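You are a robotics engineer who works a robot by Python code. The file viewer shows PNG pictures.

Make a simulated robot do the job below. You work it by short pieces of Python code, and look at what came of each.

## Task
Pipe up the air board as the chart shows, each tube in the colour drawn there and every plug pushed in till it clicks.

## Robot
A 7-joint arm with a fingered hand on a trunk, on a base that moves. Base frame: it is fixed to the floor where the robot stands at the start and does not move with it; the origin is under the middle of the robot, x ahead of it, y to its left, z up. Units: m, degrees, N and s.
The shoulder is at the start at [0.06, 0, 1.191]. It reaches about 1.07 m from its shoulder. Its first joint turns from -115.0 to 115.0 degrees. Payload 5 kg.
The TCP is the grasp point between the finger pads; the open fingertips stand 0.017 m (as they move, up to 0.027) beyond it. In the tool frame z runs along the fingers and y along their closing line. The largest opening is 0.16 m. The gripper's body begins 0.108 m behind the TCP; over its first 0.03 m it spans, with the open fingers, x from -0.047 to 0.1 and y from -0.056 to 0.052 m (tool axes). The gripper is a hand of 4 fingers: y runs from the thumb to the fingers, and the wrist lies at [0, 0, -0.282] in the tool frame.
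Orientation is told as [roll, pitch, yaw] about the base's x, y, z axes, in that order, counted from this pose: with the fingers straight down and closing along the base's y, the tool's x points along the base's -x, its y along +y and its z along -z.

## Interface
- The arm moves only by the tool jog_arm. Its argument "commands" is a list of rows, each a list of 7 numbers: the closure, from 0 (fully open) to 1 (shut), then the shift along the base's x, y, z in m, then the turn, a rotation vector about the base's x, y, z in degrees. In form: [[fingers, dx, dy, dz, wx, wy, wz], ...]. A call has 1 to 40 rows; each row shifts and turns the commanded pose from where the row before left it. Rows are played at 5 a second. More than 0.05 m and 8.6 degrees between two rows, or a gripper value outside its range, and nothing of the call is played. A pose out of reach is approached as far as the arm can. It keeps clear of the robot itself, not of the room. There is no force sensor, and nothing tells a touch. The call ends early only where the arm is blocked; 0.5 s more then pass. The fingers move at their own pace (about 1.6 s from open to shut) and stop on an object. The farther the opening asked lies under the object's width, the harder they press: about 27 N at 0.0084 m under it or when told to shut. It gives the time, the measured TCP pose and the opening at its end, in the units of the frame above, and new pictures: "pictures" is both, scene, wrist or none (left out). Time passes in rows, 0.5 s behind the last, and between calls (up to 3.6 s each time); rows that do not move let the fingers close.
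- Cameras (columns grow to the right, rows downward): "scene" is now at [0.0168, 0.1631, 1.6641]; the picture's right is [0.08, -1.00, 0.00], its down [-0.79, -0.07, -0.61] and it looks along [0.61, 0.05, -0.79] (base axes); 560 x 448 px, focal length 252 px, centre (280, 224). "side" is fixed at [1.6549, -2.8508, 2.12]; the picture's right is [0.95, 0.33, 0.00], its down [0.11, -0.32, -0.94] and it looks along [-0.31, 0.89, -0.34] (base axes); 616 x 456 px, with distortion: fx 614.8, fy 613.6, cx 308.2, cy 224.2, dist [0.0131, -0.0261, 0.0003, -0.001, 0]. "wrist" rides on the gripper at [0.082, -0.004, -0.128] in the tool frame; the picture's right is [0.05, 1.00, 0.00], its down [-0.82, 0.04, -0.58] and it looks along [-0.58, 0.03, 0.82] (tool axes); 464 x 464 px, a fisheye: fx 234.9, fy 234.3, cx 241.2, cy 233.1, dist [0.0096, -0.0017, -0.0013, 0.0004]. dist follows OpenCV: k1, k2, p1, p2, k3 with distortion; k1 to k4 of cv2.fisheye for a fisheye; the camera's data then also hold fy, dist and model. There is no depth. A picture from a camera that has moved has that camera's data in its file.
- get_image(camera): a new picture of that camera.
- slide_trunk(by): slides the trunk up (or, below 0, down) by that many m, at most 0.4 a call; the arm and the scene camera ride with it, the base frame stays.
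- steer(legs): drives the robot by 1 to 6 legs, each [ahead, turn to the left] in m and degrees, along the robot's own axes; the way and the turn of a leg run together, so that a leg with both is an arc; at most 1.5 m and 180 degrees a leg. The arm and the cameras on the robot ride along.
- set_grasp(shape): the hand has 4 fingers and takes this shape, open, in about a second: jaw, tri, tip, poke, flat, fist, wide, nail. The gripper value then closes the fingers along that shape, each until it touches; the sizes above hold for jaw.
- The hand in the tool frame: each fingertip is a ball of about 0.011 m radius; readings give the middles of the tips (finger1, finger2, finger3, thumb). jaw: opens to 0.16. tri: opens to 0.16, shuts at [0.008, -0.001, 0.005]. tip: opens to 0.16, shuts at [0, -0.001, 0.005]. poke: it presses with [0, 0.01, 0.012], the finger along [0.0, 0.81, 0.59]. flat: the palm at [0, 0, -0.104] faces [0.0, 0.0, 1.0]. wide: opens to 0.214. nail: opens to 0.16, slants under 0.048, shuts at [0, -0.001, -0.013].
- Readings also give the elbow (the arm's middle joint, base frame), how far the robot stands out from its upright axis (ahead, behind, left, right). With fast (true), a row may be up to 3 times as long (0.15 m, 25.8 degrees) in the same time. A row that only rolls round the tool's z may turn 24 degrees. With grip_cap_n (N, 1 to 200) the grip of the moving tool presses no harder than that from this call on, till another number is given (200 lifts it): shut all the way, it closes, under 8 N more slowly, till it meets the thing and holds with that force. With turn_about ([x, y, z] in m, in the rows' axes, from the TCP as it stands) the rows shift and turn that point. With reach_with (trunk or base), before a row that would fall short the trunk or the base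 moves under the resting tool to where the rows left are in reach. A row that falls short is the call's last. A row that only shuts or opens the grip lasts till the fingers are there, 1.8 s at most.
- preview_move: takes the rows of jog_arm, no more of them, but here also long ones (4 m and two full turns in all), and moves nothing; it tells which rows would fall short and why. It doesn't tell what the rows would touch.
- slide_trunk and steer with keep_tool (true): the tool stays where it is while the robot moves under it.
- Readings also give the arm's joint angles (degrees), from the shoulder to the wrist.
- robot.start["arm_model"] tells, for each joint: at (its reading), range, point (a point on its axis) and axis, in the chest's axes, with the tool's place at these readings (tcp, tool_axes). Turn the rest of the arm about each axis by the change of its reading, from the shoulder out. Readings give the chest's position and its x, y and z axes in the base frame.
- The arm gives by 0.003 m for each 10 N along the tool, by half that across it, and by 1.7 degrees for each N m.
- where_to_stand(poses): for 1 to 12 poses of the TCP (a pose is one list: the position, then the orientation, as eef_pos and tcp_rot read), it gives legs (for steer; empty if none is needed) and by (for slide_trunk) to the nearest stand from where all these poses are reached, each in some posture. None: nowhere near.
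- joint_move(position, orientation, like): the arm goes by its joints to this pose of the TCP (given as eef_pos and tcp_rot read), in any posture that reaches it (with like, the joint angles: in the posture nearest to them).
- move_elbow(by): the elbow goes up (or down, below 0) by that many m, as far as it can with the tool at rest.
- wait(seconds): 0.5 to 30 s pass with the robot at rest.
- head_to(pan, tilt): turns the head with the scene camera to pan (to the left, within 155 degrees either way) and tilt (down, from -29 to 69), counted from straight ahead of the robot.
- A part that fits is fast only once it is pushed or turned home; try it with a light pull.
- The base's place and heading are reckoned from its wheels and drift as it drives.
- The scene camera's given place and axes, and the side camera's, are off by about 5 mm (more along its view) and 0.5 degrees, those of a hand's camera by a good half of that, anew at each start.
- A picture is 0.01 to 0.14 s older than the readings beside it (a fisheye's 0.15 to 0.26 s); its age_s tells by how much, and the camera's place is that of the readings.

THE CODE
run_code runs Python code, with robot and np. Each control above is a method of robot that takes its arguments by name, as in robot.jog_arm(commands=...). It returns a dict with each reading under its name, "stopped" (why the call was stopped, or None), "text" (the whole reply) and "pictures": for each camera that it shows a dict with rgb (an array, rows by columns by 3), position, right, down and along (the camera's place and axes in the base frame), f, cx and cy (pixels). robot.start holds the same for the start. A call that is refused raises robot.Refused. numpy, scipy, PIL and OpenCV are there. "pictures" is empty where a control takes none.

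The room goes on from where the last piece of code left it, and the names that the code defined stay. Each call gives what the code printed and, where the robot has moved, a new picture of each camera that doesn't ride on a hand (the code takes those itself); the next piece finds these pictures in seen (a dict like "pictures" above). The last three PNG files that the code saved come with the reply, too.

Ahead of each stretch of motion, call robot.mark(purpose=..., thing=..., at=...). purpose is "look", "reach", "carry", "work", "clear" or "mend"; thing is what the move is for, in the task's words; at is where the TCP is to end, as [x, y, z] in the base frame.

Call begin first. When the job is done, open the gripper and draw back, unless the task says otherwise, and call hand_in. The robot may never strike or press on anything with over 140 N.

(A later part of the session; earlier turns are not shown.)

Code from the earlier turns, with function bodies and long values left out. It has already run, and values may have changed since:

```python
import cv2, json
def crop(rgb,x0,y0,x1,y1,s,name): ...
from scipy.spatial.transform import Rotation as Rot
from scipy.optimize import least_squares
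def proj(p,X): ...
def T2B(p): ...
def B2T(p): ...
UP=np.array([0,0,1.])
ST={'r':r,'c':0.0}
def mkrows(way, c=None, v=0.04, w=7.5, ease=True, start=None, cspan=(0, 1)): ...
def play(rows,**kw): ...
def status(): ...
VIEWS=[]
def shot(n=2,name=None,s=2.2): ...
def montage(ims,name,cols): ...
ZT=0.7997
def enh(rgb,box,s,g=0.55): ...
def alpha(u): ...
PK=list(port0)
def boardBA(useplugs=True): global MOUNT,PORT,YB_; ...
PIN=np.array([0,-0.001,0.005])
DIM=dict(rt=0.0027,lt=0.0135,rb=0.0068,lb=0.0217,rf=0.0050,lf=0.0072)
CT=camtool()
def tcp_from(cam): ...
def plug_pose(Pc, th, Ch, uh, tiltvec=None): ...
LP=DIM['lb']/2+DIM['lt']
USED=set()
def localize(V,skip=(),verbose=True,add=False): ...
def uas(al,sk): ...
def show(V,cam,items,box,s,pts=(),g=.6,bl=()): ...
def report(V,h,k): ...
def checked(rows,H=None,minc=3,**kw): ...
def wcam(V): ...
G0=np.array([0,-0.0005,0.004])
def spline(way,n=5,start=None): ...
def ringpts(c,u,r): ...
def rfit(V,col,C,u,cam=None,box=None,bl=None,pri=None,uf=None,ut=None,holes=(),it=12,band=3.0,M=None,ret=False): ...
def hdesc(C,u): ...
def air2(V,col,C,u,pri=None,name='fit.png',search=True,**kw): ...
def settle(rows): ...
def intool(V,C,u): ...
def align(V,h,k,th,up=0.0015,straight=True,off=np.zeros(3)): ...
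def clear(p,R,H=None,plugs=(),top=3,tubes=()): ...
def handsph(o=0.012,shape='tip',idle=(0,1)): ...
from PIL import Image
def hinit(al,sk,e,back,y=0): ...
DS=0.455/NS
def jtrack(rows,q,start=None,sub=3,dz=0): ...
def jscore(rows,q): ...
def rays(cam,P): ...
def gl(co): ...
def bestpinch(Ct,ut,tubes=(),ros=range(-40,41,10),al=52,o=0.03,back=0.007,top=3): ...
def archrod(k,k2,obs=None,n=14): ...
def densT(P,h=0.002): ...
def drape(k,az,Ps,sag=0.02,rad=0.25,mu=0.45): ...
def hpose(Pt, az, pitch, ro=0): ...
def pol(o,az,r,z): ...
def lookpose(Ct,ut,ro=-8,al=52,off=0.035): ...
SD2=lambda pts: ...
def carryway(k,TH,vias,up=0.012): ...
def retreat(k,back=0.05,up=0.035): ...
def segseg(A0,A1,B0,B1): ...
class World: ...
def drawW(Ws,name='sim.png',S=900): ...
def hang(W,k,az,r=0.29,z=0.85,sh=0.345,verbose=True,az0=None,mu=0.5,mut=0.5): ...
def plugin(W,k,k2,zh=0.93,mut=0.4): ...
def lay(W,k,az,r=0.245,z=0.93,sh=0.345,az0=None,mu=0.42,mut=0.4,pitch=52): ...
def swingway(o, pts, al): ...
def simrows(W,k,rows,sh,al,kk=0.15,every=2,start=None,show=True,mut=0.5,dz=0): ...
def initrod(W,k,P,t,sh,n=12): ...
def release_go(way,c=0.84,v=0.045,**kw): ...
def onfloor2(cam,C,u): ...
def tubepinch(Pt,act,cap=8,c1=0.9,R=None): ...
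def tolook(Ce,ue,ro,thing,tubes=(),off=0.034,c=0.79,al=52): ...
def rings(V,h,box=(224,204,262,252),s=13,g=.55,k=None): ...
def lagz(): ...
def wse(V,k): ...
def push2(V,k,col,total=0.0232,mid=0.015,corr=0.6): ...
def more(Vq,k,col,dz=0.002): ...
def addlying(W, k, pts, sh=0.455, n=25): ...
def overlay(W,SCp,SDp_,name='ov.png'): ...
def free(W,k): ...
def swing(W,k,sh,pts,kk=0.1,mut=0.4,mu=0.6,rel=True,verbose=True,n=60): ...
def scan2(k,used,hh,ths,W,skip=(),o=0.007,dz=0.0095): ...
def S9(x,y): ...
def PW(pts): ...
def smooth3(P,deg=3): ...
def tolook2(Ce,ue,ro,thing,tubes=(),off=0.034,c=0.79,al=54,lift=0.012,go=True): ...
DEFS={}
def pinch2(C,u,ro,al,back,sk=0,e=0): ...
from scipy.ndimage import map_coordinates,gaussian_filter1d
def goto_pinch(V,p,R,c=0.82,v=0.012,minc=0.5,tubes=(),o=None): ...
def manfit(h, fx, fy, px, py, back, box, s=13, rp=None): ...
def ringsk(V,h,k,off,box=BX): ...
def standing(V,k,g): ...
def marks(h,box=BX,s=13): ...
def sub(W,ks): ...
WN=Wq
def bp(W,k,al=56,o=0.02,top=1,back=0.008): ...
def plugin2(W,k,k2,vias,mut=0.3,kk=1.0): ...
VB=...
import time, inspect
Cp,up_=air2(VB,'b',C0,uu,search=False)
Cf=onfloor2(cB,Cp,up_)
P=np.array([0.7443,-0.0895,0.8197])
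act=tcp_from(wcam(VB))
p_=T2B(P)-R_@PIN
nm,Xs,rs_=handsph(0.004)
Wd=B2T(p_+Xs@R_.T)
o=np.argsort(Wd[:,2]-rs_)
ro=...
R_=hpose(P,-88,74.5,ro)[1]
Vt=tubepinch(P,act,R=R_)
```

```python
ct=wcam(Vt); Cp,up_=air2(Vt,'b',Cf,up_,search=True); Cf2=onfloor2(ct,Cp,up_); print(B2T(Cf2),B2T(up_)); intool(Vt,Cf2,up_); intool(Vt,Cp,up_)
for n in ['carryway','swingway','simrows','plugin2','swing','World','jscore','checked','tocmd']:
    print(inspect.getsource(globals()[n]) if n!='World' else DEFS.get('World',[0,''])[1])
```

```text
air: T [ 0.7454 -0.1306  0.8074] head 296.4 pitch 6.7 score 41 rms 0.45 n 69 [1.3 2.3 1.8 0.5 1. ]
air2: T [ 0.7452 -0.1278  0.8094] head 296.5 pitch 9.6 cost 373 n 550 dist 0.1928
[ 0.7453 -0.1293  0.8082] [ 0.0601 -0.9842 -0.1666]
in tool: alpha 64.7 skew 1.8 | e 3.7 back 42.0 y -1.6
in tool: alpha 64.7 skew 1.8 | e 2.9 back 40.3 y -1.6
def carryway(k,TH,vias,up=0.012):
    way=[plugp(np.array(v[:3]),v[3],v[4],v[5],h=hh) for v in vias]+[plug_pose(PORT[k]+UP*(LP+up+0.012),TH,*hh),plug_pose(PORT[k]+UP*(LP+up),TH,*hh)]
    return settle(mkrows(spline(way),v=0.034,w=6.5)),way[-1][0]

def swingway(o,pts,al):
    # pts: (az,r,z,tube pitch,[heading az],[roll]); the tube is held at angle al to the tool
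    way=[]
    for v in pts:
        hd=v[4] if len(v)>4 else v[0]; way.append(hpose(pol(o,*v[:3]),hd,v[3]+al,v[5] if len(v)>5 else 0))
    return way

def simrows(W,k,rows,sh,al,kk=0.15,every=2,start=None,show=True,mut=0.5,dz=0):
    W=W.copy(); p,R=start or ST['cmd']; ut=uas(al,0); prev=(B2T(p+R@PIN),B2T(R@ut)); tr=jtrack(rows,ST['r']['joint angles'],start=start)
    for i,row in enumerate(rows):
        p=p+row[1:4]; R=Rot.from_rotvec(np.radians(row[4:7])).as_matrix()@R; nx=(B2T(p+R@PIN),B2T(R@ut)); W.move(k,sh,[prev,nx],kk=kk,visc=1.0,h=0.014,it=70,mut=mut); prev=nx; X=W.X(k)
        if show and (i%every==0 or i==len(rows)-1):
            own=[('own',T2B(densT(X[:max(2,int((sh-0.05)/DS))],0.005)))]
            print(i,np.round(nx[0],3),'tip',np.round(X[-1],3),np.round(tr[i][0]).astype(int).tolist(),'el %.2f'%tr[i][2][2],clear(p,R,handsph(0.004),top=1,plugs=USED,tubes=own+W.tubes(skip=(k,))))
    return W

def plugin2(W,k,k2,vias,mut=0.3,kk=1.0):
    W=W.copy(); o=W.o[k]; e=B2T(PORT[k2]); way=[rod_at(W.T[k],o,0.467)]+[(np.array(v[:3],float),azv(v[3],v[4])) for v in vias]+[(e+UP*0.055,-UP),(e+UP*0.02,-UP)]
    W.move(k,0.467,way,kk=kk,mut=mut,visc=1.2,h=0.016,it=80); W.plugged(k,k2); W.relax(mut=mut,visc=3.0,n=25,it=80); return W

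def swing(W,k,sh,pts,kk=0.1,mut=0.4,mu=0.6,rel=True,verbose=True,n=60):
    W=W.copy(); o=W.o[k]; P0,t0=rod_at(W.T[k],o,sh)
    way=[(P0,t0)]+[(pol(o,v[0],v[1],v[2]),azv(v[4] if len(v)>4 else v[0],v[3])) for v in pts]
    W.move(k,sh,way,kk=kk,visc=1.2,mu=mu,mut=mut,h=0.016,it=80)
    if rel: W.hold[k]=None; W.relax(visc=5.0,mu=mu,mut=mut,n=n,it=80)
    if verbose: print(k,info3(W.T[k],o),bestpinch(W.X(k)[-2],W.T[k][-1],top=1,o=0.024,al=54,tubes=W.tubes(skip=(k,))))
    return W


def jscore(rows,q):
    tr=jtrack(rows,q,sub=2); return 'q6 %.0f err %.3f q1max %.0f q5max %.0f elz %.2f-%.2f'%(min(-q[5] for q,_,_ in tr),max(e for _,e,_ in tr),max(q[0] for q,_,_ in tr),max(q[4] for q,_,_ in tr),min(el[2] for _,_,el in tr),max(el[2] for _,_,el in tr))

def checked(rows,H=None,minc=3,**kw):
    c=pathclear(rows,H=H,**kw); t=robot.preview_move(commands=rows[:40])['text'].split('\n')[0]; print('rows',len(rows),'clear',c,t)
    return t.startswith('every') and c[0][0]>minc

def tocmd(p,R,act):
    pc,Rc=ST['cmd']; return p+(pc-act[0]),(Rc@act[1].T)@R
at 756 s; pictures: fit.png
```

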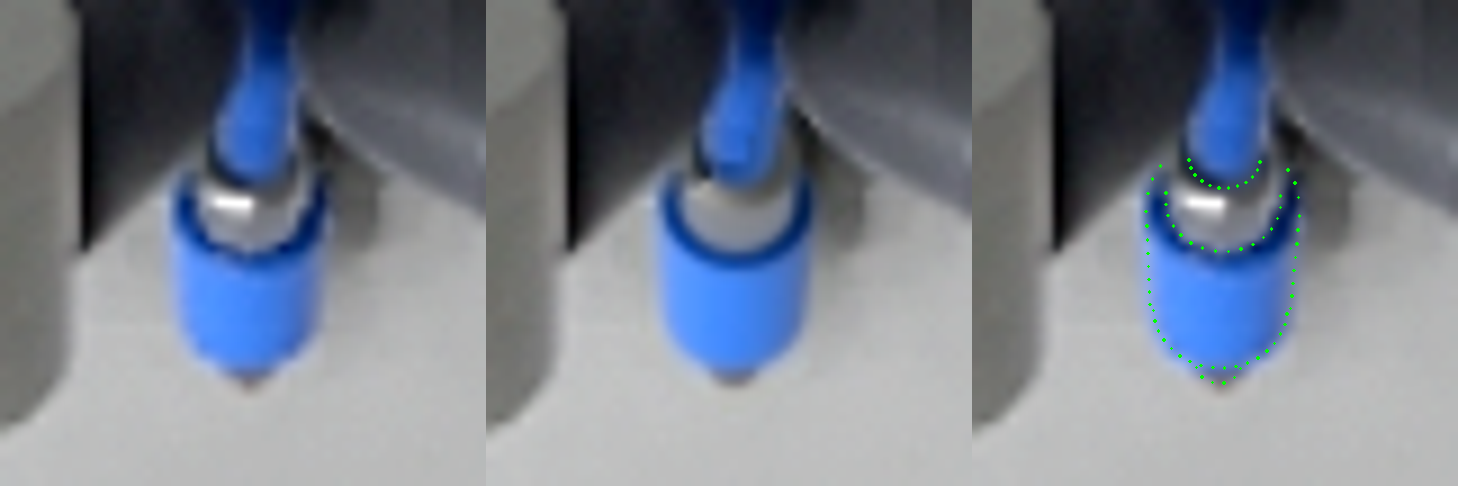

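```python
hh=hinit(62,1.5,2.0,41.5,-1.0); print(WN.T.keys())
Wc=WN.copy(); print(np.round(Wc.X('YA')[[0,5,10,-6,-3,-1]],3), len(Wc.X('YA')), DS)
fin=plug_pose(PORT['doA']+UP*(LP+0.012),-14,*hh); fin2=plug_pose(PORT['doA']+UP*(LP+0.024),-14,*hh); print(np.round(B2T(fin[0]),4),np.round(B2T(fin[1].T),3))
def mk(pts): return [hpose(np.array(v[:3]),v[3],v[4],v[5] if len(v)>5 else 0) for v in pts]
way=mk([(0.735,-0.08,0.86,-93,80,3),(0.64,-0.045,0.92,-120,98,6),(0.545,0.035,0.955,-150,122,6),(0.545,0.14,0.98,-178,141,3),(0.568,0.225,0.96,-192,151,0)])+[fin2,fin]
rows=settle(mkrows(spline(way),v=0.034,w=6.5)); print(len(rows),jscore(rows,ST['r']['joint angles']))
Ws=simrows(Wc,'YA',rows,0.4255,62)
```

```text
dict_keys(['WA', 'GA', 'WB', 'GB', 'YA'])
[[ 0.671  0.266  0.886]
 [ 0.7    0.193  0.952]
 [ 0.728  0.092  0.912]
 [ 0.745 -0.045  0.833]
 [ 0.749 -0.11   0.813]
 [ 0.752 -0.152  0.803]] 23 0.02275
[0.5661 0.2405 0.9271] [[ 0.448 -0.142  0.883]
 [-0.255 -0.967 -0.026]
 [ 0.857 -0.214 -0.469]]
24 q6 72 err 0.059 q1max 90 q5max 101 elz 1.01-1.34
0 [ 0.739 -0.085  0.835] tip [ 0.739 -0.153  0.809] [44, 99, 63, 89, 94, -85, -101] el 1.30 [(17.6, 'table', 'thn')]
2 [ 0.722 -0.073  0.888] tip [ 0.712 -0.137  0.853] [51, 95, 67, 97, 101, -84, -95] el 1.33 [(49.8, 'own', 'cam')]
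4 [ 0.687 -0.062  0.91 ] tip [ 0.667 -0.119  0.869] [58, 93, 68, 107, 100, -80, -83] el 1.34 [(55.8, 'own', 'cam')]
6 [ 0.646 -0.047  0.919] tip [ 0.618 -0.097  0.873] [65, 93, 67, 118, 93, -76, -69] el 1.34 [(60.9, 'own', 'thk1')]
8 [ 0.605 -0.027  0.928] tip [ 0.573 -0.066  0.875] [73, 95, 65, 129, 82, -72, -54] el 1.32 [(61.8, 'own', 'thk1')]
10 [ 0.572 -0.     0.939] tip [ 0.538 -0.03   0.881] [81, 100, 62, 139, 67, -73, -38] el 1.29 [(62.3, 'own', 'thk1')]
12 [0.548 0.029 0.952] tip [0.517 0.01  0.889] [87, 108, 56, 147, 52, -79, -23] el 1.23 [(62.3, 'own', 'thk1')]
14 [0.537 0.061 0.965] tip [0.509 0.051 0.898] [90, 118, 47, 147, 36, -90, -9] el 1.17 [(62.4, 'own', 'thk1')]
16 [0.537 0.101 0.976] tip [0.516 0.099 0.905] [90, 131, 38, 147, 21, -105, 4] el 1.10 [(63.2, 'own', 'thk1')]
18 [0.55  0.158 0.98 ] tip [0.539 0.159 0.908] [85, 148, 32, 142, 5, -117, 13] el 1.03 [(61.8, 'own', 'f1k2')]
20 [0.566 0.218 0.964] tip [0.566 0.22  0.891] [57, 155, 47, 128, 4, -131, 33] el 1.01 [(30.9, 'GB', 'thk2')]
22 [0.571 0.24  0.925] tip [0.575 0.244 0.852] [44, 155, 55, 118, 7, -135, 47] el 1.01 [(21.0, 'GB', 'th2')]
23 [0.571 0.24  0.925] tip [0.575 0.244 0.852] [44, 155, 55, 118, 7, -135, 47] el 1.01 [(20.9, 'GB', 'th2')]
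at 756 s; pictures: none, as the robot has not moved
```

```python
way=mk([(0.735,-0.08,0.86,-97,80,3),(0.66,-0.035,0.91,-135,95,5),(0.59,0.055,0.935,-173,113,4),(0.562,0.155,0.948,-192,135,2),(0.566,0.222,0.948,-194,149,0)])+[fin2,fin]
rows=settle(mkrows(spline(way),v=0.034,w=6.5)); print(len(rows),jscore(rows,ST['r']['joint angles']))
Ws=simrows(Wc,'YA',rows,0.4255,62); print(np.round(Ws.X('YA')[::2],3))
```

```text
25 q6 76 err 0.000 q1max 61 q5max 102 elz 1.07-1.35
0 [ 0.739 -0.085  0.831] tip [ 0.742 -0.153  0.806] [44, 99, 62, 88, 94, -85, -100] el 1.30 [(14.0, 'table', 'thn')]
2 [ 0.73  -0.076  0.873] tip [ 0.718 -0.141  0.841] [48, 96, 66, 93, 101, -85, -92] el 1.32 [(46.0, 'own', 'cam')]
4 [ 0.711 -0.065  0.895] tip [ 0.688 -0.124  0.859] [52, 94, 67, 99, 102, -83, -81] el 1.33 [(50.8, 'own', 'cam')]
6 [ 0.686 -0.052  0.905] tip [ 0.653 -0.103  0.864] [56, 92, 67, 106, 99, -79, -67] el 1.34 [(52.8, 'own', 'cam')]
8 [ 0.66  -0.035  0.91 ] tip [ 0.619 -0.076  0.865] [59, 92, 66, 114, 94, -76, -50] el 1.35 [(54.5, 'own', 'cam')]
10 [ 0.635 -0.013  0.917] tip [ 0.589 -0.043  0.868] [61, 92, 65, 122, 86, -76, -31] el 1.35 [(57.8, 'own', 'cam')]
12 [0.614 0.013 0.925] tip [ 0.566 -0.004  0.872] [61, 93, 64, 129, 77, -78, -9] el 1.34 [(60.2, 'own', 'thk1')]
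14 [0.595 0.045 0.933] tip [0.55  0.038 0.875] [59, 96, 62, 136, 69, -87, 16] el 1.31 [(61.9, 'own', 'thk1')]
16 [0.58  0.08  0.939] tip [0.541 0.083 0.876] [52, 101, 60, 139, 63, -103, 42] el 1.28 [(61.3, 'own', 'f1k2')]
18 [0.567 0.123 0.944] tip [0.539 0.131 0.876] [41, 110, 58, 139, 65, -128, 70] el 1.22 [(58.4, 'own', 'f1k2')]
20 [0.561 0.177 0.951] tip [0.548 0.183 0.879] [32, 124, 58, 133, 72, -162, 93] el 1.14 [(52.4, 'own', 'f1k2')]
22 [0.569 0.236 0.94 ] tip [0.571 0.239 0.867] [26, 138, 60, 121, 49, -164, 85] el 1.07 [(19.4, 'GB', 'th2')]
24 [0.571 0.24  0.925] tip [0.574 0.245 0.852] [24, 138, 60, 118, 48, -162, 87] el 1.08 [(20.5, 'GB', 'th2')]
[[0.671 0.266 0.886]
 [0.676 0.257 0.93 ]
 [0.683 0.237 0.971]
 [0.685 0.216 1.011]
 [0.67  0.198 1.049]
 [0.632 0.192 1.071]
 [0.589 0.2   1.062]
 [0.566 0.217 1.027]
 [0.563 0.231 0.984]
 [0.569 0.239 0.94 ]
 [0.572 0.242 0.895]
 [0.574 0.245 0.852]]
at 756 s; pictures: none, as the robot has not moved
```

```python
drawW([Wc,Ws]); print([ (j['range']) for j in robot.start['arm_model']['joints']] if 'joints' in robot.start['arm_model'] else robot.start['arm_model'].keys())
print(robot.preview_move(commands=rows)['text'][:600])
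S_=robot.get_image(camera='scene')['pictures']['scene']; crop(S_['rgb'],190,190,370,330,6,'sc.png')
```

```text
dict_keys(['at', 'range', 'point', 'axis', 'slides', 'tcp', 'tool_axes'])
every row is in reach
fingertips at the last pose, as now bent (base frame): [[0.449, 0.32, 0.957], [0.438, 0.432, 0.924], [0.42, 0.317, 0.905], [0.433, 0.457, 0.925]]
at 756 s; pictures: scene, side, sim.png, sc.png
```

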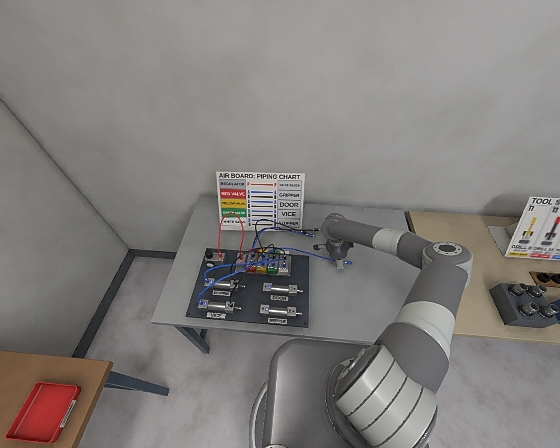

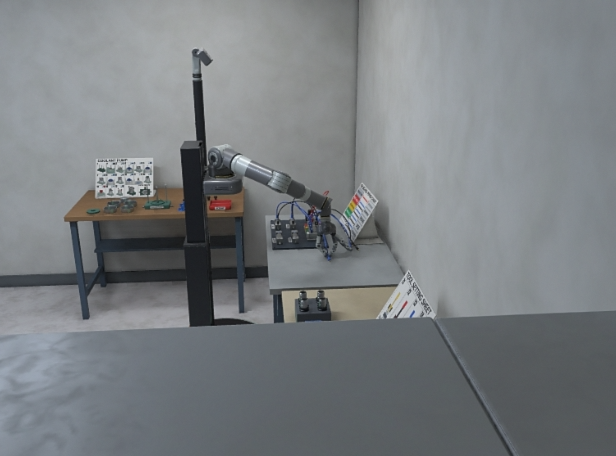

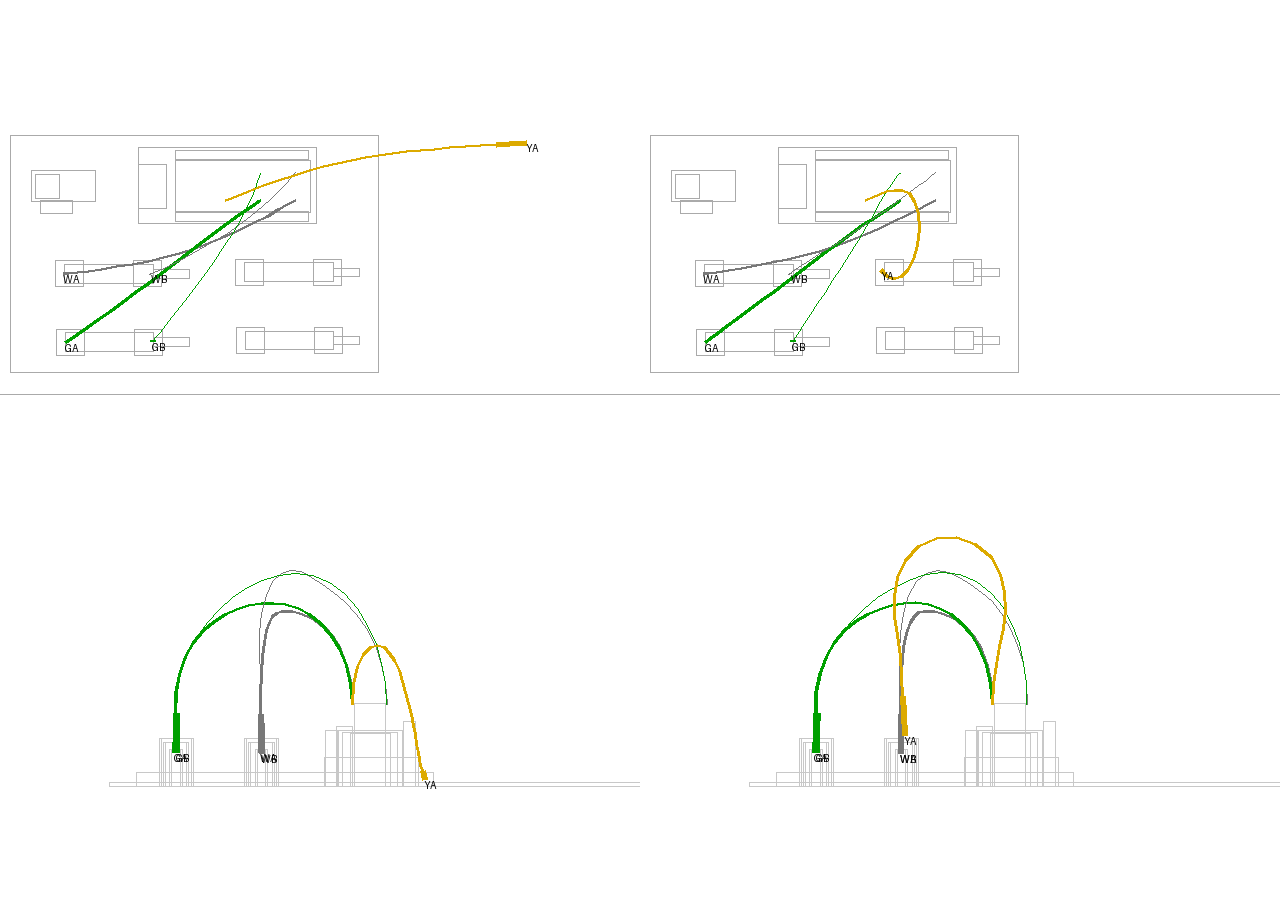

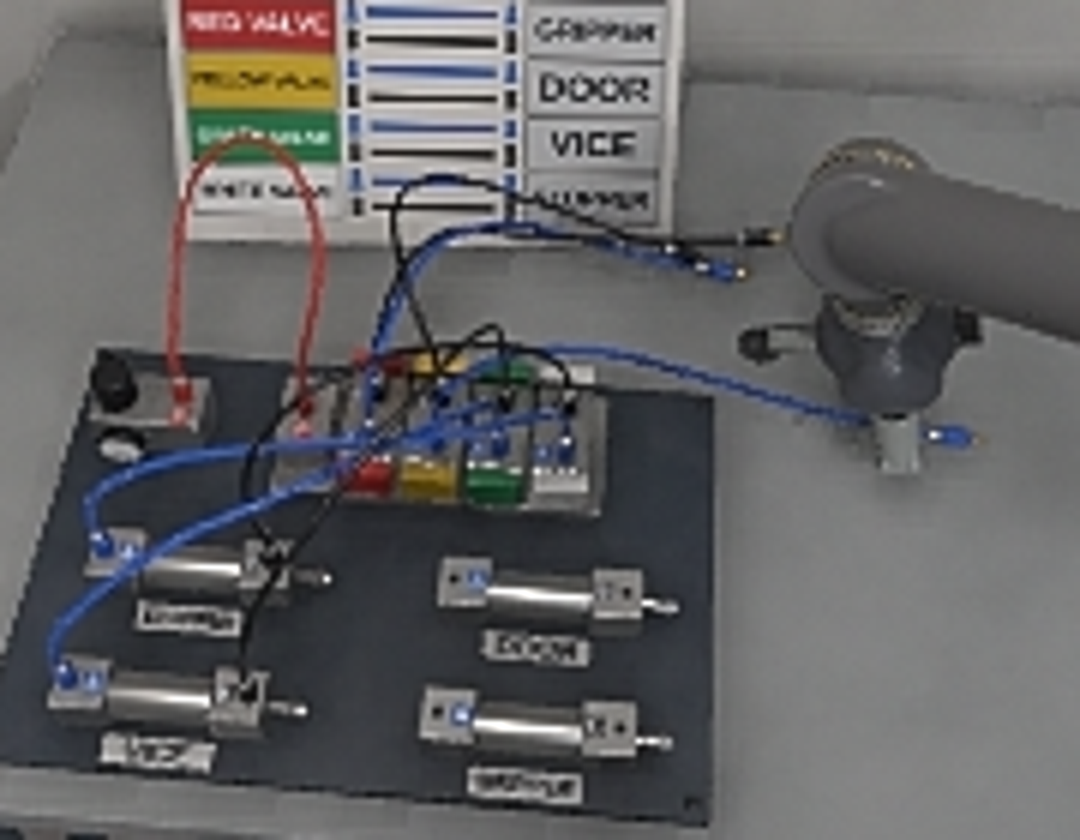

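```python
print(np.round(robot.start['arm_model']['range'],0).tolist())
for l in VIEWS[-120::6]: print(np.round(l['q']).astype(int).tolist(), np.round(B2T(l['eef'][0]),3))
```

```text
[[-112.0, 112.0], [-18.0, 155.0], [-147.0, 147.0], [2.0, 147.0], [-164.0, 164.0], [-164.0, 164.0], [-172.0, 172.0]]
[102, 91, 67, 113, 101, -83, -52] [ 0.495 -0.368  0.849]
[71, 71, 30, 113, 109, -66, -35] [ 0.367 -0.363  0.798]
[-104, 83, -66, 137, 150, 42, -4] [0.669 0.216 0.879]
[97, 74, 38, 136, 72, -52, -25] [ 0.357 -0.249  0.799]
[39, 106, 54, 129, 32, -104, 43] [0.669 0.167 0.879]
[76, 87, 72, 115, 119, -66, -120] [ 0.639 -0.075  0.93 ]
[52, 81, 57, 109, 105, -74, -67] [ 0.652 -0.089  0.842]
[102, 109, 62, 118, 104, -53, -140] [ 0.587 -0.092  0.833]
[-26, 110, 46, 103, 80, -100, 116] [0.357 0.313 0.726]
[-45, 100, 49, 68, 93, -114, 90] [0.565 0.49  0.87 ]
[16, 100, 41, 138, 60, -93, 70] [0.381 0.181 0.832]
[-19, 94, 40, 115, 78, -72, 99] [0.368 0.279 0.762]
[-14, 86, 44, 123, 81, -76, 98] [0.391 0.279 0.831]
[-42, 88, 35, 82, 113, -106, 105] [0.567 0.366 0.885]
[-40, 101, 27, 115, 83, -91, 125] [0.335 0.178 0.737]
[-63, 96, 36, 57, 126, -112, 100] [0.471 0.49  0.876]
[31, 74, 51, 88, 127, -66, -104] [ 0.766 -0.005  0.95 ]
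[-17, 92, 38, 124, 78, -81, 101] [0.361 0.227 0.796]
[-58, 93, 30, 79, 126, -116, 120] [0.473 0.367 0.873]
[-58, 95, 30, 77, 126, -118, 120] [0.471 0.37  0.868]
at 756 s; pictures: none, as the robot has not moved
```

```python
rng_=np.random.default_rng(0); base=np.array([(0.735,-0.08,0.86,-97,80,3),(0.66,-0.035,0.91,-135,95,5),(0.59,0.055,0.935,-173,113,4),(0.562,0.155,0.948,-192,135,2),(0.566,0.222,0.948,-194,149,0)])
def marg(rows):
    tr=jtrack(rows,ST['r']['joint angles']); Q=np.array([q for q,_,_ in tr]); J=np.array(robot.start['arm_model']['range']); m=np.minimum(Q-J[:,0],J[:,1]-Q).min(0)
    return m,max(e for _,e,_ in tr),Q[-1],tr[-1][2]
res=[]
t0=time.time()
for i in range(40):
    v=base.copy()
    if i: v[1:4]+=rng_.normal(size=(3,6))*[.03,.02,.008,12,8,8]
    rows_=settle(mkrows(spline(mk(v)+[fin2,fin]),v=0.034,w=6.5)); m,e,q,el=marg(rows_); res.append((min(m[[0,1,2,4,5,6]].min(),m[3]*2),e,v,q,m,len(rows_),el))
    if time.time()-t0>50: break
res.sort(key=lambda r:-r[0]+r[1]*1e4)
for r in res[:5]: print(round(r[0]),round(r[1],4),np.round(r[3]).astype(int),np.round(r[4]).astype(int),r[5],np.round(B2T(r[6]),2)); print(np.round(r[2][1:4],3))
```

```text
31 0.0001 [ -19   89   38  118   94 -133  128] [64 56 81 16 59 31 44] 30 [ 0.54 -0.08  1.35]
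[[   0.646   -0.023    0.905 -142.361   82.159   10.835]
 [   0.614    0.045    0.936 -188.512  109.225   15.024]
 [   0.566    0.201    0.942 -185.037  133.436    6.527]]
27 0.0001 [ -16   91   40  118   94 -137  129] [48 56 79 17 54 27 43] 32 [ 0.54 -0.1   1.34]
[[   0.657   -0.006    0.906 -141.504  105.911    9.37 ]
 [   0.619    0.048    0.941 -181.234  107.592    8.77 ]
 [   0.544    0.17     0.967 -212.234  128.982   10.961]]
24 0.0001 [ -20   88   37  118   94 -132  128] [53 56 80 12 44 32 44] 38 [ 0.54 -0.08  1.36]
[[   0.641   -0.02     0.901 -152.211  100.119   11.035]
 [   0.561    0.066    0.933 -169.384  102.912   10.663]
 [   0.598    0.168    0.952 -237.267  137.085    1.796]]
22 0.0001 [ -13   94   42  118   94 -142  129] [49 56 80 11 61 22 43] 27 [ 0.54 -0.12  1.32]
[[   0.656   -0.048    0.91  -130.055   92.89     1.293]
 [   0.627    0.033    0.943 -170.878  106.566    1.68 ]
 [   0.534    0.169    0.951 -198.682  126.182    4.414]]
20 0.0001 [ -13   94   43  118   94 -143  129] [63 56 80 10 57 21 43] 28 [ 0.54 -0.12  1.32]
[[   0.667   -0.012    0.901 -152.75    88.068    5.98 ]
 [   0.566    0.045    0.927 -180.445  104.962    6.94 ]
 [   0.586    0.145    0.946 -198.972  139.25     2.712]]
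at 756 s; pictures: none, as the robot has not moved
```

```python
way=mk([(0.735,-0.08,0.86,-97,79,3),(0.668,-0.03,0.905,-138,89,8),(0.618,0.055,0.933,-180,109,10),(0.575,0.17,0.945,-192,132,5),(0.568,0.226,0.947,-194,148,1)])+[fin2,fin]
rows=settle(mkrows(spline(way),v=0.034,w=7)); print(len(rows),marg(rows))
Ws=simrows(Wc,'YA',rows,0.4255,62,every=3); print(np.round(Ws.X('YA')[::2],3))
```

```text
24 (array([61.2233, 56.3393, 81.0365, 13.9927, 60.9071, 21.6716, 42.9813]), np.float64(9.678538264241815e-05), array([ -13.3462,   93.6384,   42.1583,  117.6446,   93.9705, -142.3284,  129.0187]), array([0.5415, 0.0993, 1.3211]))
0 [ 0.739 -0.085  0.833] tip [ 0.738 -0.153  0.808] [43, 99, 62, 88, 95, -86, -99] el 1.30 [(16.0, 'table', 'thn')]
3 [ 0.718 -0.066  0.892] tip [ 0.696 -0.127  0.858] [48, 93, 66, 96, 103, -85, -81] el 1.34 [(44.6, 'own', 'cam')]
6 [ 0.683 -0.041  0.904] tip [ 0.644 -0.089  0.866] [51, 90, 65, 106, 101, -82, -55] el 1.36 [(42.1, 'own', 'cam')]
9 [ 0.657 -0.022  0.909] tip [ 0.606 -0.054  0.867] [51, 88, 63, 113, 96, -80, -27] el 1.37 [(46.4, 'own', 'cam')]
12 [0.639 0.003 0.922] tip [ 0.585 -0.01   0.874] [49, 86, 62, 120, 90, -80, 3] el 1.38 [(54.5, 'own', 'cam')]
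15 [0.612 0.07  0.935] tip [0.568 0.075 0.877] [41, 87, 59, 130, 77, -90, 46] el 1.38 [(62.1, 'own', 'thk1')]
18 [0.577 0.163 0.944] tip [0.555 0.174 0.875] [16, 90, 54, 132, 79, -119, 94] el 1.35 [(50.2, 'own', 'f1k2')]
21 [0.57  0.236 0.941] tip [0.57  0.24  0.868] [-12, 91, 44, 121, 95, -142, 128] el 1.34 [(18.6, 'GB', 'th2')]
23 [0.571 0.24  0.925] tip [0.574 0.245 0.852] [-13, 94, 42, 118, 94, -142, 129] el 1.32 [(20.6, 'GB', 'th2')]
[[0.671 0.266 0.886]
 [0.676 0.257 0.93 ]
 [0.685 0.236 0.97 ]
 [0.687 0.214 1.009]
 [0.672 0.196 1.048]
 [0.634 0.189 1.07 ]
 [0.591 0.199 1.061]
 [0.567 0.216 1.027]
 [0.564 0.231 0.984]
 [0.569 0.239 0.94 ]
 [0.572 0.242 0.895]
 [0.574 0.245 0.852]]
at 756 s; pictures: none, as the robot has not moved
```

```python
way=mk([(0.735,-0.08,0.86,-97,79,3),(0.668,-0.03,0.905,-138,89,8),(0.618,0.055,0.933,-180,109,10),(0.577,0.165,0.945,-192,132,5),(0.570,0.222,0.945,-194,148,1)])+[fin2]
rows=settle(mkrows(spline(way),v=0.03,w=6.5))
if checked(rows,H=handsph(0.004),plugs=USED):
    robot.mark(purpose='carry',thing='blue tube from the yellow valve to door A',at=[float(x) for x in fin2[0]]); play(rows); status(); t=np.array(ST['r']['fingertips']); print('pad distance %.1f'%(np.linalg.norm(t[1]-t[3])*1e3))
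    robot.get_image(camera='wrist'); V=shot(3,'w.png'); localize(V); crop(V['rgb'],200,200,290,290,11,'z.png')
```

```text
rows 26 clear ((14.5, 'table', 'thn'), 0) every row is in reach
t 762.0 tcp [0.4279 0.4424 0.9403] T [0.5667 0.24   0.9403] rot [-3.7, 62.1, -175.0] open 0.0002 | meas-cmd mm [ 0.8 -0.2  1.2] deg [ 0.25 -0.11  0.06] q [-15.5, 89.3, 41.1, 119.8, 95.5, -138.8, 129.2]
pad distance 24.0
loc {'doA': [-0.0, 0.1], 'doB': [0.0, -0.0]} dv [-0.85 -0.19  0.06  0.07 -0.02  0.02]
at 762 s; pictures: scene, side, w.png, z.png
```

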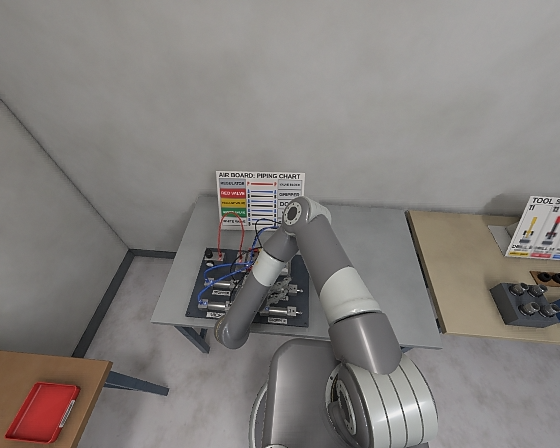

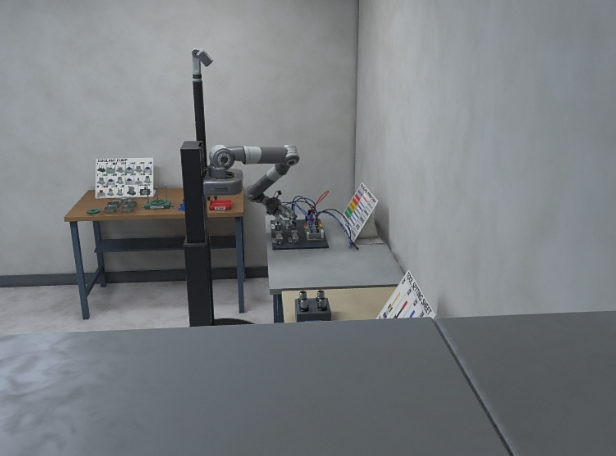

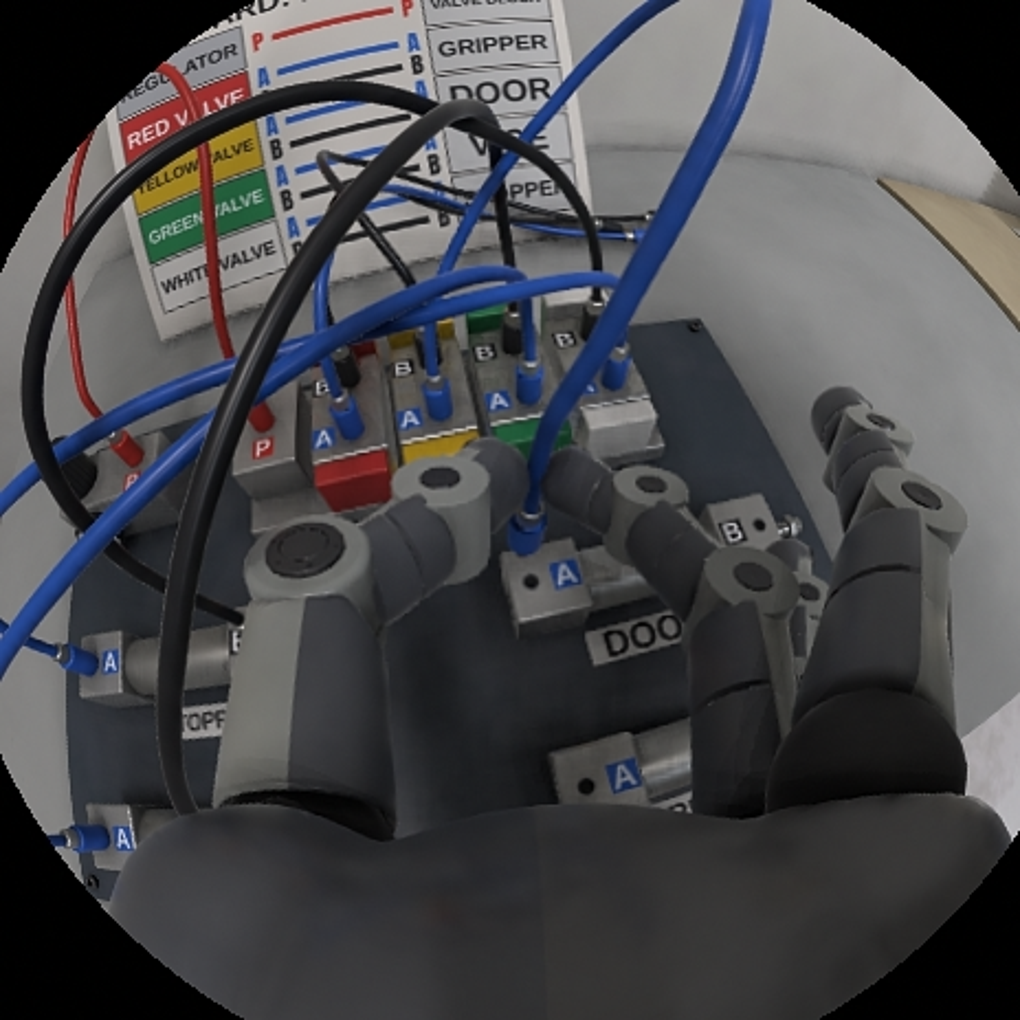

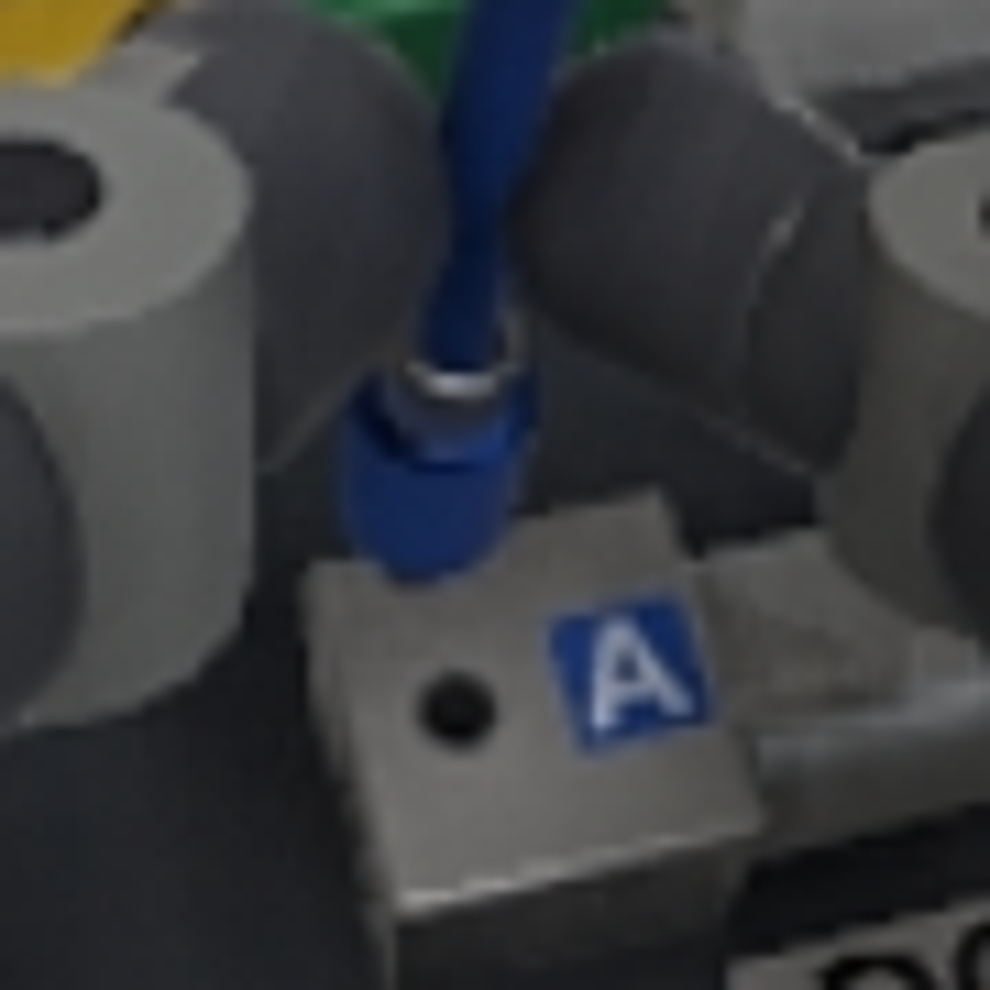

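```python
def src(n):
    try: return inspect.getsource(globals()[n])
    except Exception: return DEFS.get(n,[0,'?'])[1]
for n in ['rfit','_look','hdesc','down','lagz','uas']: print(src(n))
```

```text
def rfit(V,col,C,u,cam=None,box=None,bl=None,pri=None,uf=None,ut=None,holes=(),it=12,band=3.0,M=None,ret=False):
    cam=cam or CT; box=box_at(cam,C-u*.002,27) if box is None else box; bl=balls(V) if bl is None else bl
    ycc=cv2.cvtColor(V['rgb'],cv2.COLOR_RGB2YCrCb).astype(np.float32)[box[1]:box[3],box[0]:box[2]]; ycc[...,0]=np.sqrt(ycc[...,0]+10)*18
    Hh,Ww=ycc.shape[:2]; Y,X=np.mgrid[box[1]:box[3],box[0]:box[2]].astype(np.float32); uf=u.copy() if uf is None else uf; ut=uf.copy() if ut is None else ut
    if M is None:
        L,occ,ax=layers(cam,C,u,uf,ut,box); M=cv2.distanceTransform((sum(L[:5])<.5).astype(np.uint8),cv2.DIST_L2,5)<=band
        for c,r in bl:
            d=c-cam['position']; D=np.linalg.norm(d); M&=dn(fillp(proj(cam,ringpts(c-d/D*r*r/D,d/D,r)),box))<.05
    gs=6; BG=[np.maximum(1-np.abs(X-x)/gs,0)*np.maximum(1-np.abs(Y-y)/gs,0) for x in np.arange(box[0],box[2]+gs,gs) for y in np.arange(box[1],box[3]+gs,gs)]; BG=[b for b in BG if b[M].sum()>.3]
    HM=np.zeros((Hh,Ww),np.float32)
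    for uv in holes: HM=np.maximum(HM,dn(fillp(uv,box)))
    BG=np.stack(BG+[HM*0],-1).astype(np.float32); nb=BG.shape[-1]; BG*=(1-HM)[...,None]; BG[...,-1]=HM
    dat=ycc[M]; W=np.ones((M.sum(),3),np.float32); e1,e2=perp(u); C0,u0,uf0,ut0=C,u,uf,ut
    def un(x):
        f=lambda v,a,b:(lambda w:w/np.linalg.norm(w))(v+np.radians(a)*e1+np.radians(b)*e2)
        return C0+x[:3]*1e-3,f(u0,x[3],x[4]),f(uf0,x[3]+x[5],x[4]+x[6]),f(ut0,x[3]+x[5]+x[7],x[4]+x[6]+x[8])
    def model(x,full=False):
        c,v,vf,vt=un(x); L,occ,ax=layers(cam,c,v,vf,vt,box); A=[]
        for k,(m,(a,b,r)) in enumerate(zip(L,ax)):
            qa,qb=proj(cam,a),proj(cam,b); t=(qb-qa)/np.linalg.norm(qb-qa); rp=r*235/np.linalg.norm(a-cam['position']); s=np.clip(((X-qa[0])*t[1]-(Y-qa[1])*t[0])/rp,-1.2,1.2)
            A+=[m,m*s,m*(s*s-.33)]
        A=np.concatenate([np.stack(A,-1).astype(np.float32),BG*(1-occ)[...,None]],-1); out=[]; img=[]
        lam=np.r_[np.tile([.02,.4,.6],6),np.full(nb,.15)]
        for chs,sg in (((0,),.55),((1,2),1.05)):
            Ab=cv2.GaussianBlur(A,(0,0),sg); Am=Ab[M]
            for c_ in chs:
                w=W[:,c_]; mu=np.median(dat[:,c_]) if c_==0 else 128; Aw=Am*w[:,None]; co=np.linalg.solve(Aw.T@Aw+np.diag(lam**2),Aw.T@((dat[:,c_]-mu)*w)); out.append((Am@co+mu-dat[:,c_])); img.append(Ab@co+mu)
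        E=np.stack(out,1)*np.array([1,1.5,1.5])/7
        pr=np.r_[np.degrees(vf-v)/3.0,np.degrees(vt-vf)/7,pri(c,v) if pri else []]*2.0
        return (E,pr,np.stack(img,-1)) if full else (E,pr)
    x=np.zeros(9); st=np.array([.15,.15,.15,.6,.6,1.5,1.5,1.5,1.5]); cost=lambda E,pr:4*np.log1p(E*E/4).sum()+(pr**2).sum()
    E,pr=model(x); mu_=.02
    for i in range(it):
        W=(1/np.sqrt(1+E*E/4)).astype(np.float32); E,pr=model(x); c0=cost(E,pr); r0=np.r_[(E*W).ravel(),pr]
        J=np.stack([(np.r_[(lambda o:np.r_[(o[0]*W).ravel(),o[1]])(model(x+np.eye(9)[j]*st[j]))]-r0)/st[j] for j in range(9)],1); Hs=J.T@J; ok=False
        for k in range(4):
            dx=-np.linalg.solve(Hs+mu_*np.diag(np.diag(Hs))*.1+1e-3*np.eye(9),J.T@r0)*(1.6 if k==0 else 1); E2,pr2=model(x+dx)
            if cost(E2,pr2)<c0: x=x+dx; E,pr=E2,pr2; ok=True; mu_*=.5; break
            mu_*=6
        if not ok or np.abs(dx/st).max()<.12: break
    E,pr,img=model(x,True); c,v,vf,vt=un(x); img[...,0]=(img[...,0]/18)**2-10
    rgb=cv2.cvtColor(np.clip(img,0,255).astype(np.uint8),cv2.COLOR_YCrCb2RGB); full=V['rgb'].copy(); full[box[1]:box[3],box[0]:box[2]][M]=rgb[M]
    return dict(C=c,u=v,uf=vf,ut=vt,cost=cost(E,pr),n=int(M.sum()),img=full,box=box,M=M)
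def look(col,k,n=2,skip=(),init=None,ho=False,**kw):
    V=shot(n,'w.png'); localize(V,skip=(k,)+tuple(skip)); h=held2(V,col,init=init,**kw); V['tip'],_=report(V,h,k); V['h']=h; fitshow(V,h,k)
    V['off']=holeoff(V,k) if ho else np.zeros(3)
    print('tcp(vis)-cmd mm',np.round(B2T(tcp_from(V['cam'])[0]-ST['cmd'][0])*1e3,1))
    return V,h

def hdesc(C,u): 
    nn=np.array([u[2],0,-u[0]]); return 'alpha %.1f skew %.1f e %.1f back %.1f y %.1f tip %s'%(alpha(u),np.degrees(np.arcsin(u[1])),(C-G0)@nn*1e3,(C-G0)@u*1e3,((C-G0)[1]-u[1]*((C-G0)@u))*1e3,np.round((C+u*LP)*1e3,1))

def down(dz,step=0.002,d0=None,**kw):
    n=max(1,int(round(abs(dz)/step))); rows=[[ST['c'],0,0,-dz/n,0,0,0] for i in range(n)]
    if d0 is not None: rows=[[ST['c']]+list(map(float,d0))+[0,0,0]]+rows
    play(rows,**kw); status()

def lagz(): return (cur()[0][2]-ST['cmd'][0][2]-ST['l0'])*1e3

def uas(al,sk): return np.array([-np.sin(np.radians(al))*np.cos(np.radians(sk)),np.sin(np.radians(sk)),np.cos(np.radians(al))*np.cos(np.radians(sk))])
at 762 s; pictures: none, as the robot has not moved
```

```python
BV=np.array([216,212,272,272])
def heldv(V,col,back,starts=((54,-3),(58,-3),(62,-3)),sb=.002,se=.004,init=None,box=None,name='fit.png',y=-1.5):
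    box=BV if box is None else np.array(box)
    pri=lambda c,v:[((c-G0)@v-back)/sb*2,(c-G0)@np.array([v[2],0,-v[0]])/se]
    holes=[proj(V['cam'],ringpts(PORT[q],UP,.0034)) for q in PK if q not in USED]; bl=[(V['tips'][1],.0112),(V['tips'][3],.0128)]; res=[]
    ini=[init] if init is not None else starts
    M=rfit(V,col,*ini[len(ini)//2],box=box,bl=bl,it=0,band=4.5)['M']
    for C,u in ini:
        f=rfit(V,col,C,u,box=box,bl=bl,pri=pri,holes=holes,M=M); f=rfit(V,col,f['C'],f['u'],uf=f['uf'],ut=f['ut'],box=box,bl=bl,pri=pri,holes=holes,M=M); res.append(f); print('  ',hdesc(f['C'],f['u']),'cost %.0f'%f['cost'],f['n'],'ferrule a %.1f s %.1f'%(alpha(f['uf']),np.degrees(np.arcsin(f['uf'][1]))))
    f=min(res,key=lambda f:f['cost']); V['fit']=f; V['h']=(f['C'],f['u'])
    if name: montage([enh(V['rgb'],box,9,.6),enh(f['img'],box,9,.6),show(V,CT,[V['h']],box,9)],name,3)
    return V['h']
def onray(px,back,al,sk):
    r=rays(CT,np.array([px]))[0]; u=uas(al,sk); t=(back-(CT['position']-G0)@u)/(r@u); return CT['position']+r*t,u
st=[onray((200+435/11-.5,200+465/11-.5),0.0415,al,-4) for al in (52,57,62)]
for s_ in st: print(hdesc(*s_))
h=heldv(V,'b',0.0415,starts=st); V['tip'],_=report(V,h,'doA')
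```

```text
alpha 52.0 skew -4.0 e -4.0 back 41.5 y 1.1 tip [-54.3  -4.   41.3]
alpha 57.0 skew -4.0 e -0.4 back 41.5 y 1.1 tip [-55.4  -4.   39.4]
alpha 62.0 skew -4.0 e 3.2 back 41.5 y 1.1 tip [-56.6  -4.   37.7]
   alpha 53.2 skew -2.7 e -3.0 back 41.6 y 0.4 tip [-54.5  -3.2  41.1] cost 635 568 ferrule a 53.2 s -2.7
   alpha 59.5 skew -2.6 e 2.5 back 41.4 y 0.2 tip [-55.3  -3.3  39.6] cost 502 568 ferrule a 59.5 s -2.6
   alpha 59.4 skew -2.6 e 2.3 back 41.0 y 0.2 tip [-55.   -3.3  39.3] cost 503 568 ferrule a 59.4 s -2.6
tip-hole (a,b,z) mm [ 5.3  3.2 25.7] lean (a,b) deg [3.6 3.4]
at 762 s; pictures: fit.png
```

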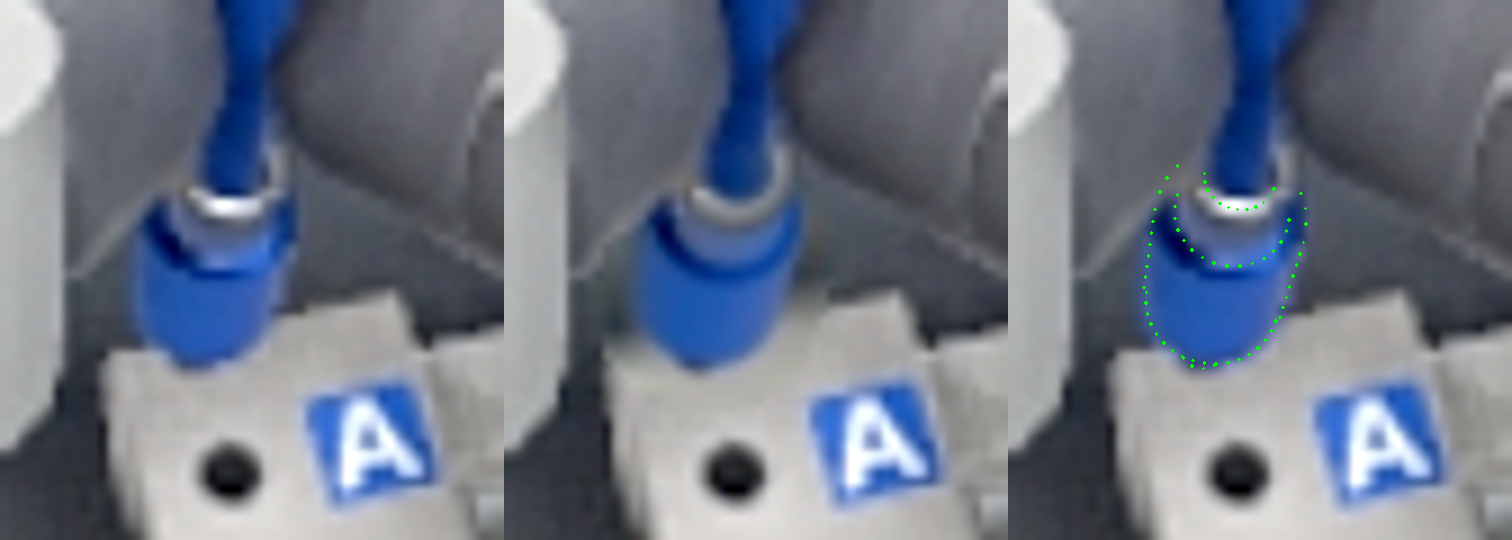

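```python
def occl(V,cam,Pts,h=None,grow=0.002):
    p,R=tcp_from(cam); nm,Xh,rh=handsph(max(V['open'],0.003),idle=(0,)); keep=[i for i,n in enumerate(nm) if n not in('cam','wrist','palm')]; Cs=list(p+Xh[keep]@R.T); rs=list(rh[keep]+grow)
    h=h if h is not None else V.get('h')
    if h is not None:
        for s in np.arange(-0.045,LP+.001,.003): Cs.append(p+R@(h[0]+h[1]*s)); rs.append((DIM['rb'] if -0.019<s<0.011 else 0.003)+grow)
    D=Pts-cam['position']; D/=np.linalg.norm(D,axis=1)[:,None]; O=np.array(Cs)-cam['position']; t=D@O.T; d2=(O*O).sum(1)[None]-t*t
    return (d2<np.array(rs)[None]**2).any(1)
def facefit(Vr,V2,k,ra=0.019,rb=(-0.026,0.014),show_=True):
    sg=1 if k[2]=='A' else -1; A,B=np.meshgrid(np.arange(-ra,ra,.0004),np.arange(rb[0],rb[1],.0004)*sg,indexing='ij'); Pts=PORT[k]+T2B(np.stack([A.ravel(),B.ravel(),0*A.ravel()],1))
    ok=~(occl(Vr,Vr['cam'],Pts)|occl(V2,V2['cam'],Pts))
    def smp(V,P):
        uv=proj(V['cam'],P); I=np.log(V['rgb'].astype(float)+15); return np.stack([map_coordinates(I[...,c],[uv[:,1],uv[:,0]],order=3,mode='nearest') for c in range(3)],1).reshape(A.shape+(3,))
    from scipy.ndimage import gaussian_filter as gf, binary_erosion
    M=ok.reshape(A.shape); Mf=M[...,None].astype(float); hp=lambda I:gf(I*Mf,(1.2,1.2,0))/(gf(Mf,(1.2,1.2,0))+1e-3)-gf(I*Mf,(5,5,0))/(gf(Mf,(5,5,0))+1e-3)
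    Ir=smp(Vr,Pts); F=hp(Ir); M2=binary_erosion(M,iterations=2)
    def res(x): G=hp(smp(V2,Pts+T2B(np.array([x[0],x[1],0.]))*1e-3)); return ((G*x[2]-F)[M2]).ravel()/0.03
    s=least_squares(res,[0,0,1],loss='soft_l1',diff_step=None,x_scale=[1,1,.2],jac='3-point'); off=T2B(np.array([s.x[0],s.x[1],0.]))*1e-3
    print('face shift (a,b) mm',np.round(s.x[:2],2),'gain %.2f rms %.2f n %d'%(s.x[2],np.sqrt(np.mean(s.fun**2)),M2.sum()))
    if show_:
        im=lambda I:cv2.resize((np.clip((np.exp(I)-15)*1.5,0,255)*(0.45+0.55*Mf)).astype(np.uint8)[::-1,::-sg],None,fx=4,fy=4,interpolation=cv2.INTER_LINEAR); Image.fromarray(np.hstack([im(Ir),im(smp(V2,Pts+off))])).save('face.png')
    return off
def rayoff(k,th,h,up):
    p,R=plug_pose(PORT[k]+UP*(LP+up),th,*h); d=p+R@CT['position']-(PORT[k]+UP*up); return d*[1,1,0]/d[2]
Vref=V; ro_=rayoff('doA',-14,h,0.004); print(np.round(B2T(ro_),3))
robot.mark(purpose='carry',thing='blue tube from the yellow valve to door A',at=[float(x) for x in plug_pose(PORT['doA']+UP*(LP+0.004),-14,*h)[0]])
align(V,h,'doA',-14,up=0.004,off=ro_*0.004)
robot.get_image(camera='wrist'); V=shot(3); localize(V,skip=('doA',)); h=heldv(V,'b',0.0413,init=h); V['tip'],_=report(V,h,'doA'); V['off']=facefit(Vref,V,'doA'); t=V['tips']; print('pad distance %.1f'%(np.linalg.norm(t[1]-t[3])*1e3))
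```

```text
[-0.342  0.141  0.   ]
t 763.3 tcp [0.4272 0.4431 0.919 ] T [0.5664 0.241  0.919 ] rot [5.0, 59.1, -165.2] open 0.0002 | meas-cmd mm [2.8 0.3 1. ] deg [0.13 0.19 0.1 ] q [-13.5, 91.7, 41.9, 118.3, 91.2, -135.4, 120.0]
loc {'doB': [-0.0, 0.0]} dv [-0.48  0.52 -0.56  0.05  0.08 -0.02]
   alpha 63.8 skew -3.0 e 6.2 back 41.8 y 0.2 tip [-56.6  -3.8  38.7] cost 560 543 ferrule a 63.8 s -3.0
tip-hole (a,b,z) mm [-2.2 -0.6  2. ] lean (a,b) deg [-4.4  1.5]
face shift (a,b) mm [-0.49 -0.89] gain 0.88 rms 1.74 n 4553
pad distance 24.0
at 763 s; pictures: scene, side, fit.png, face.png
```

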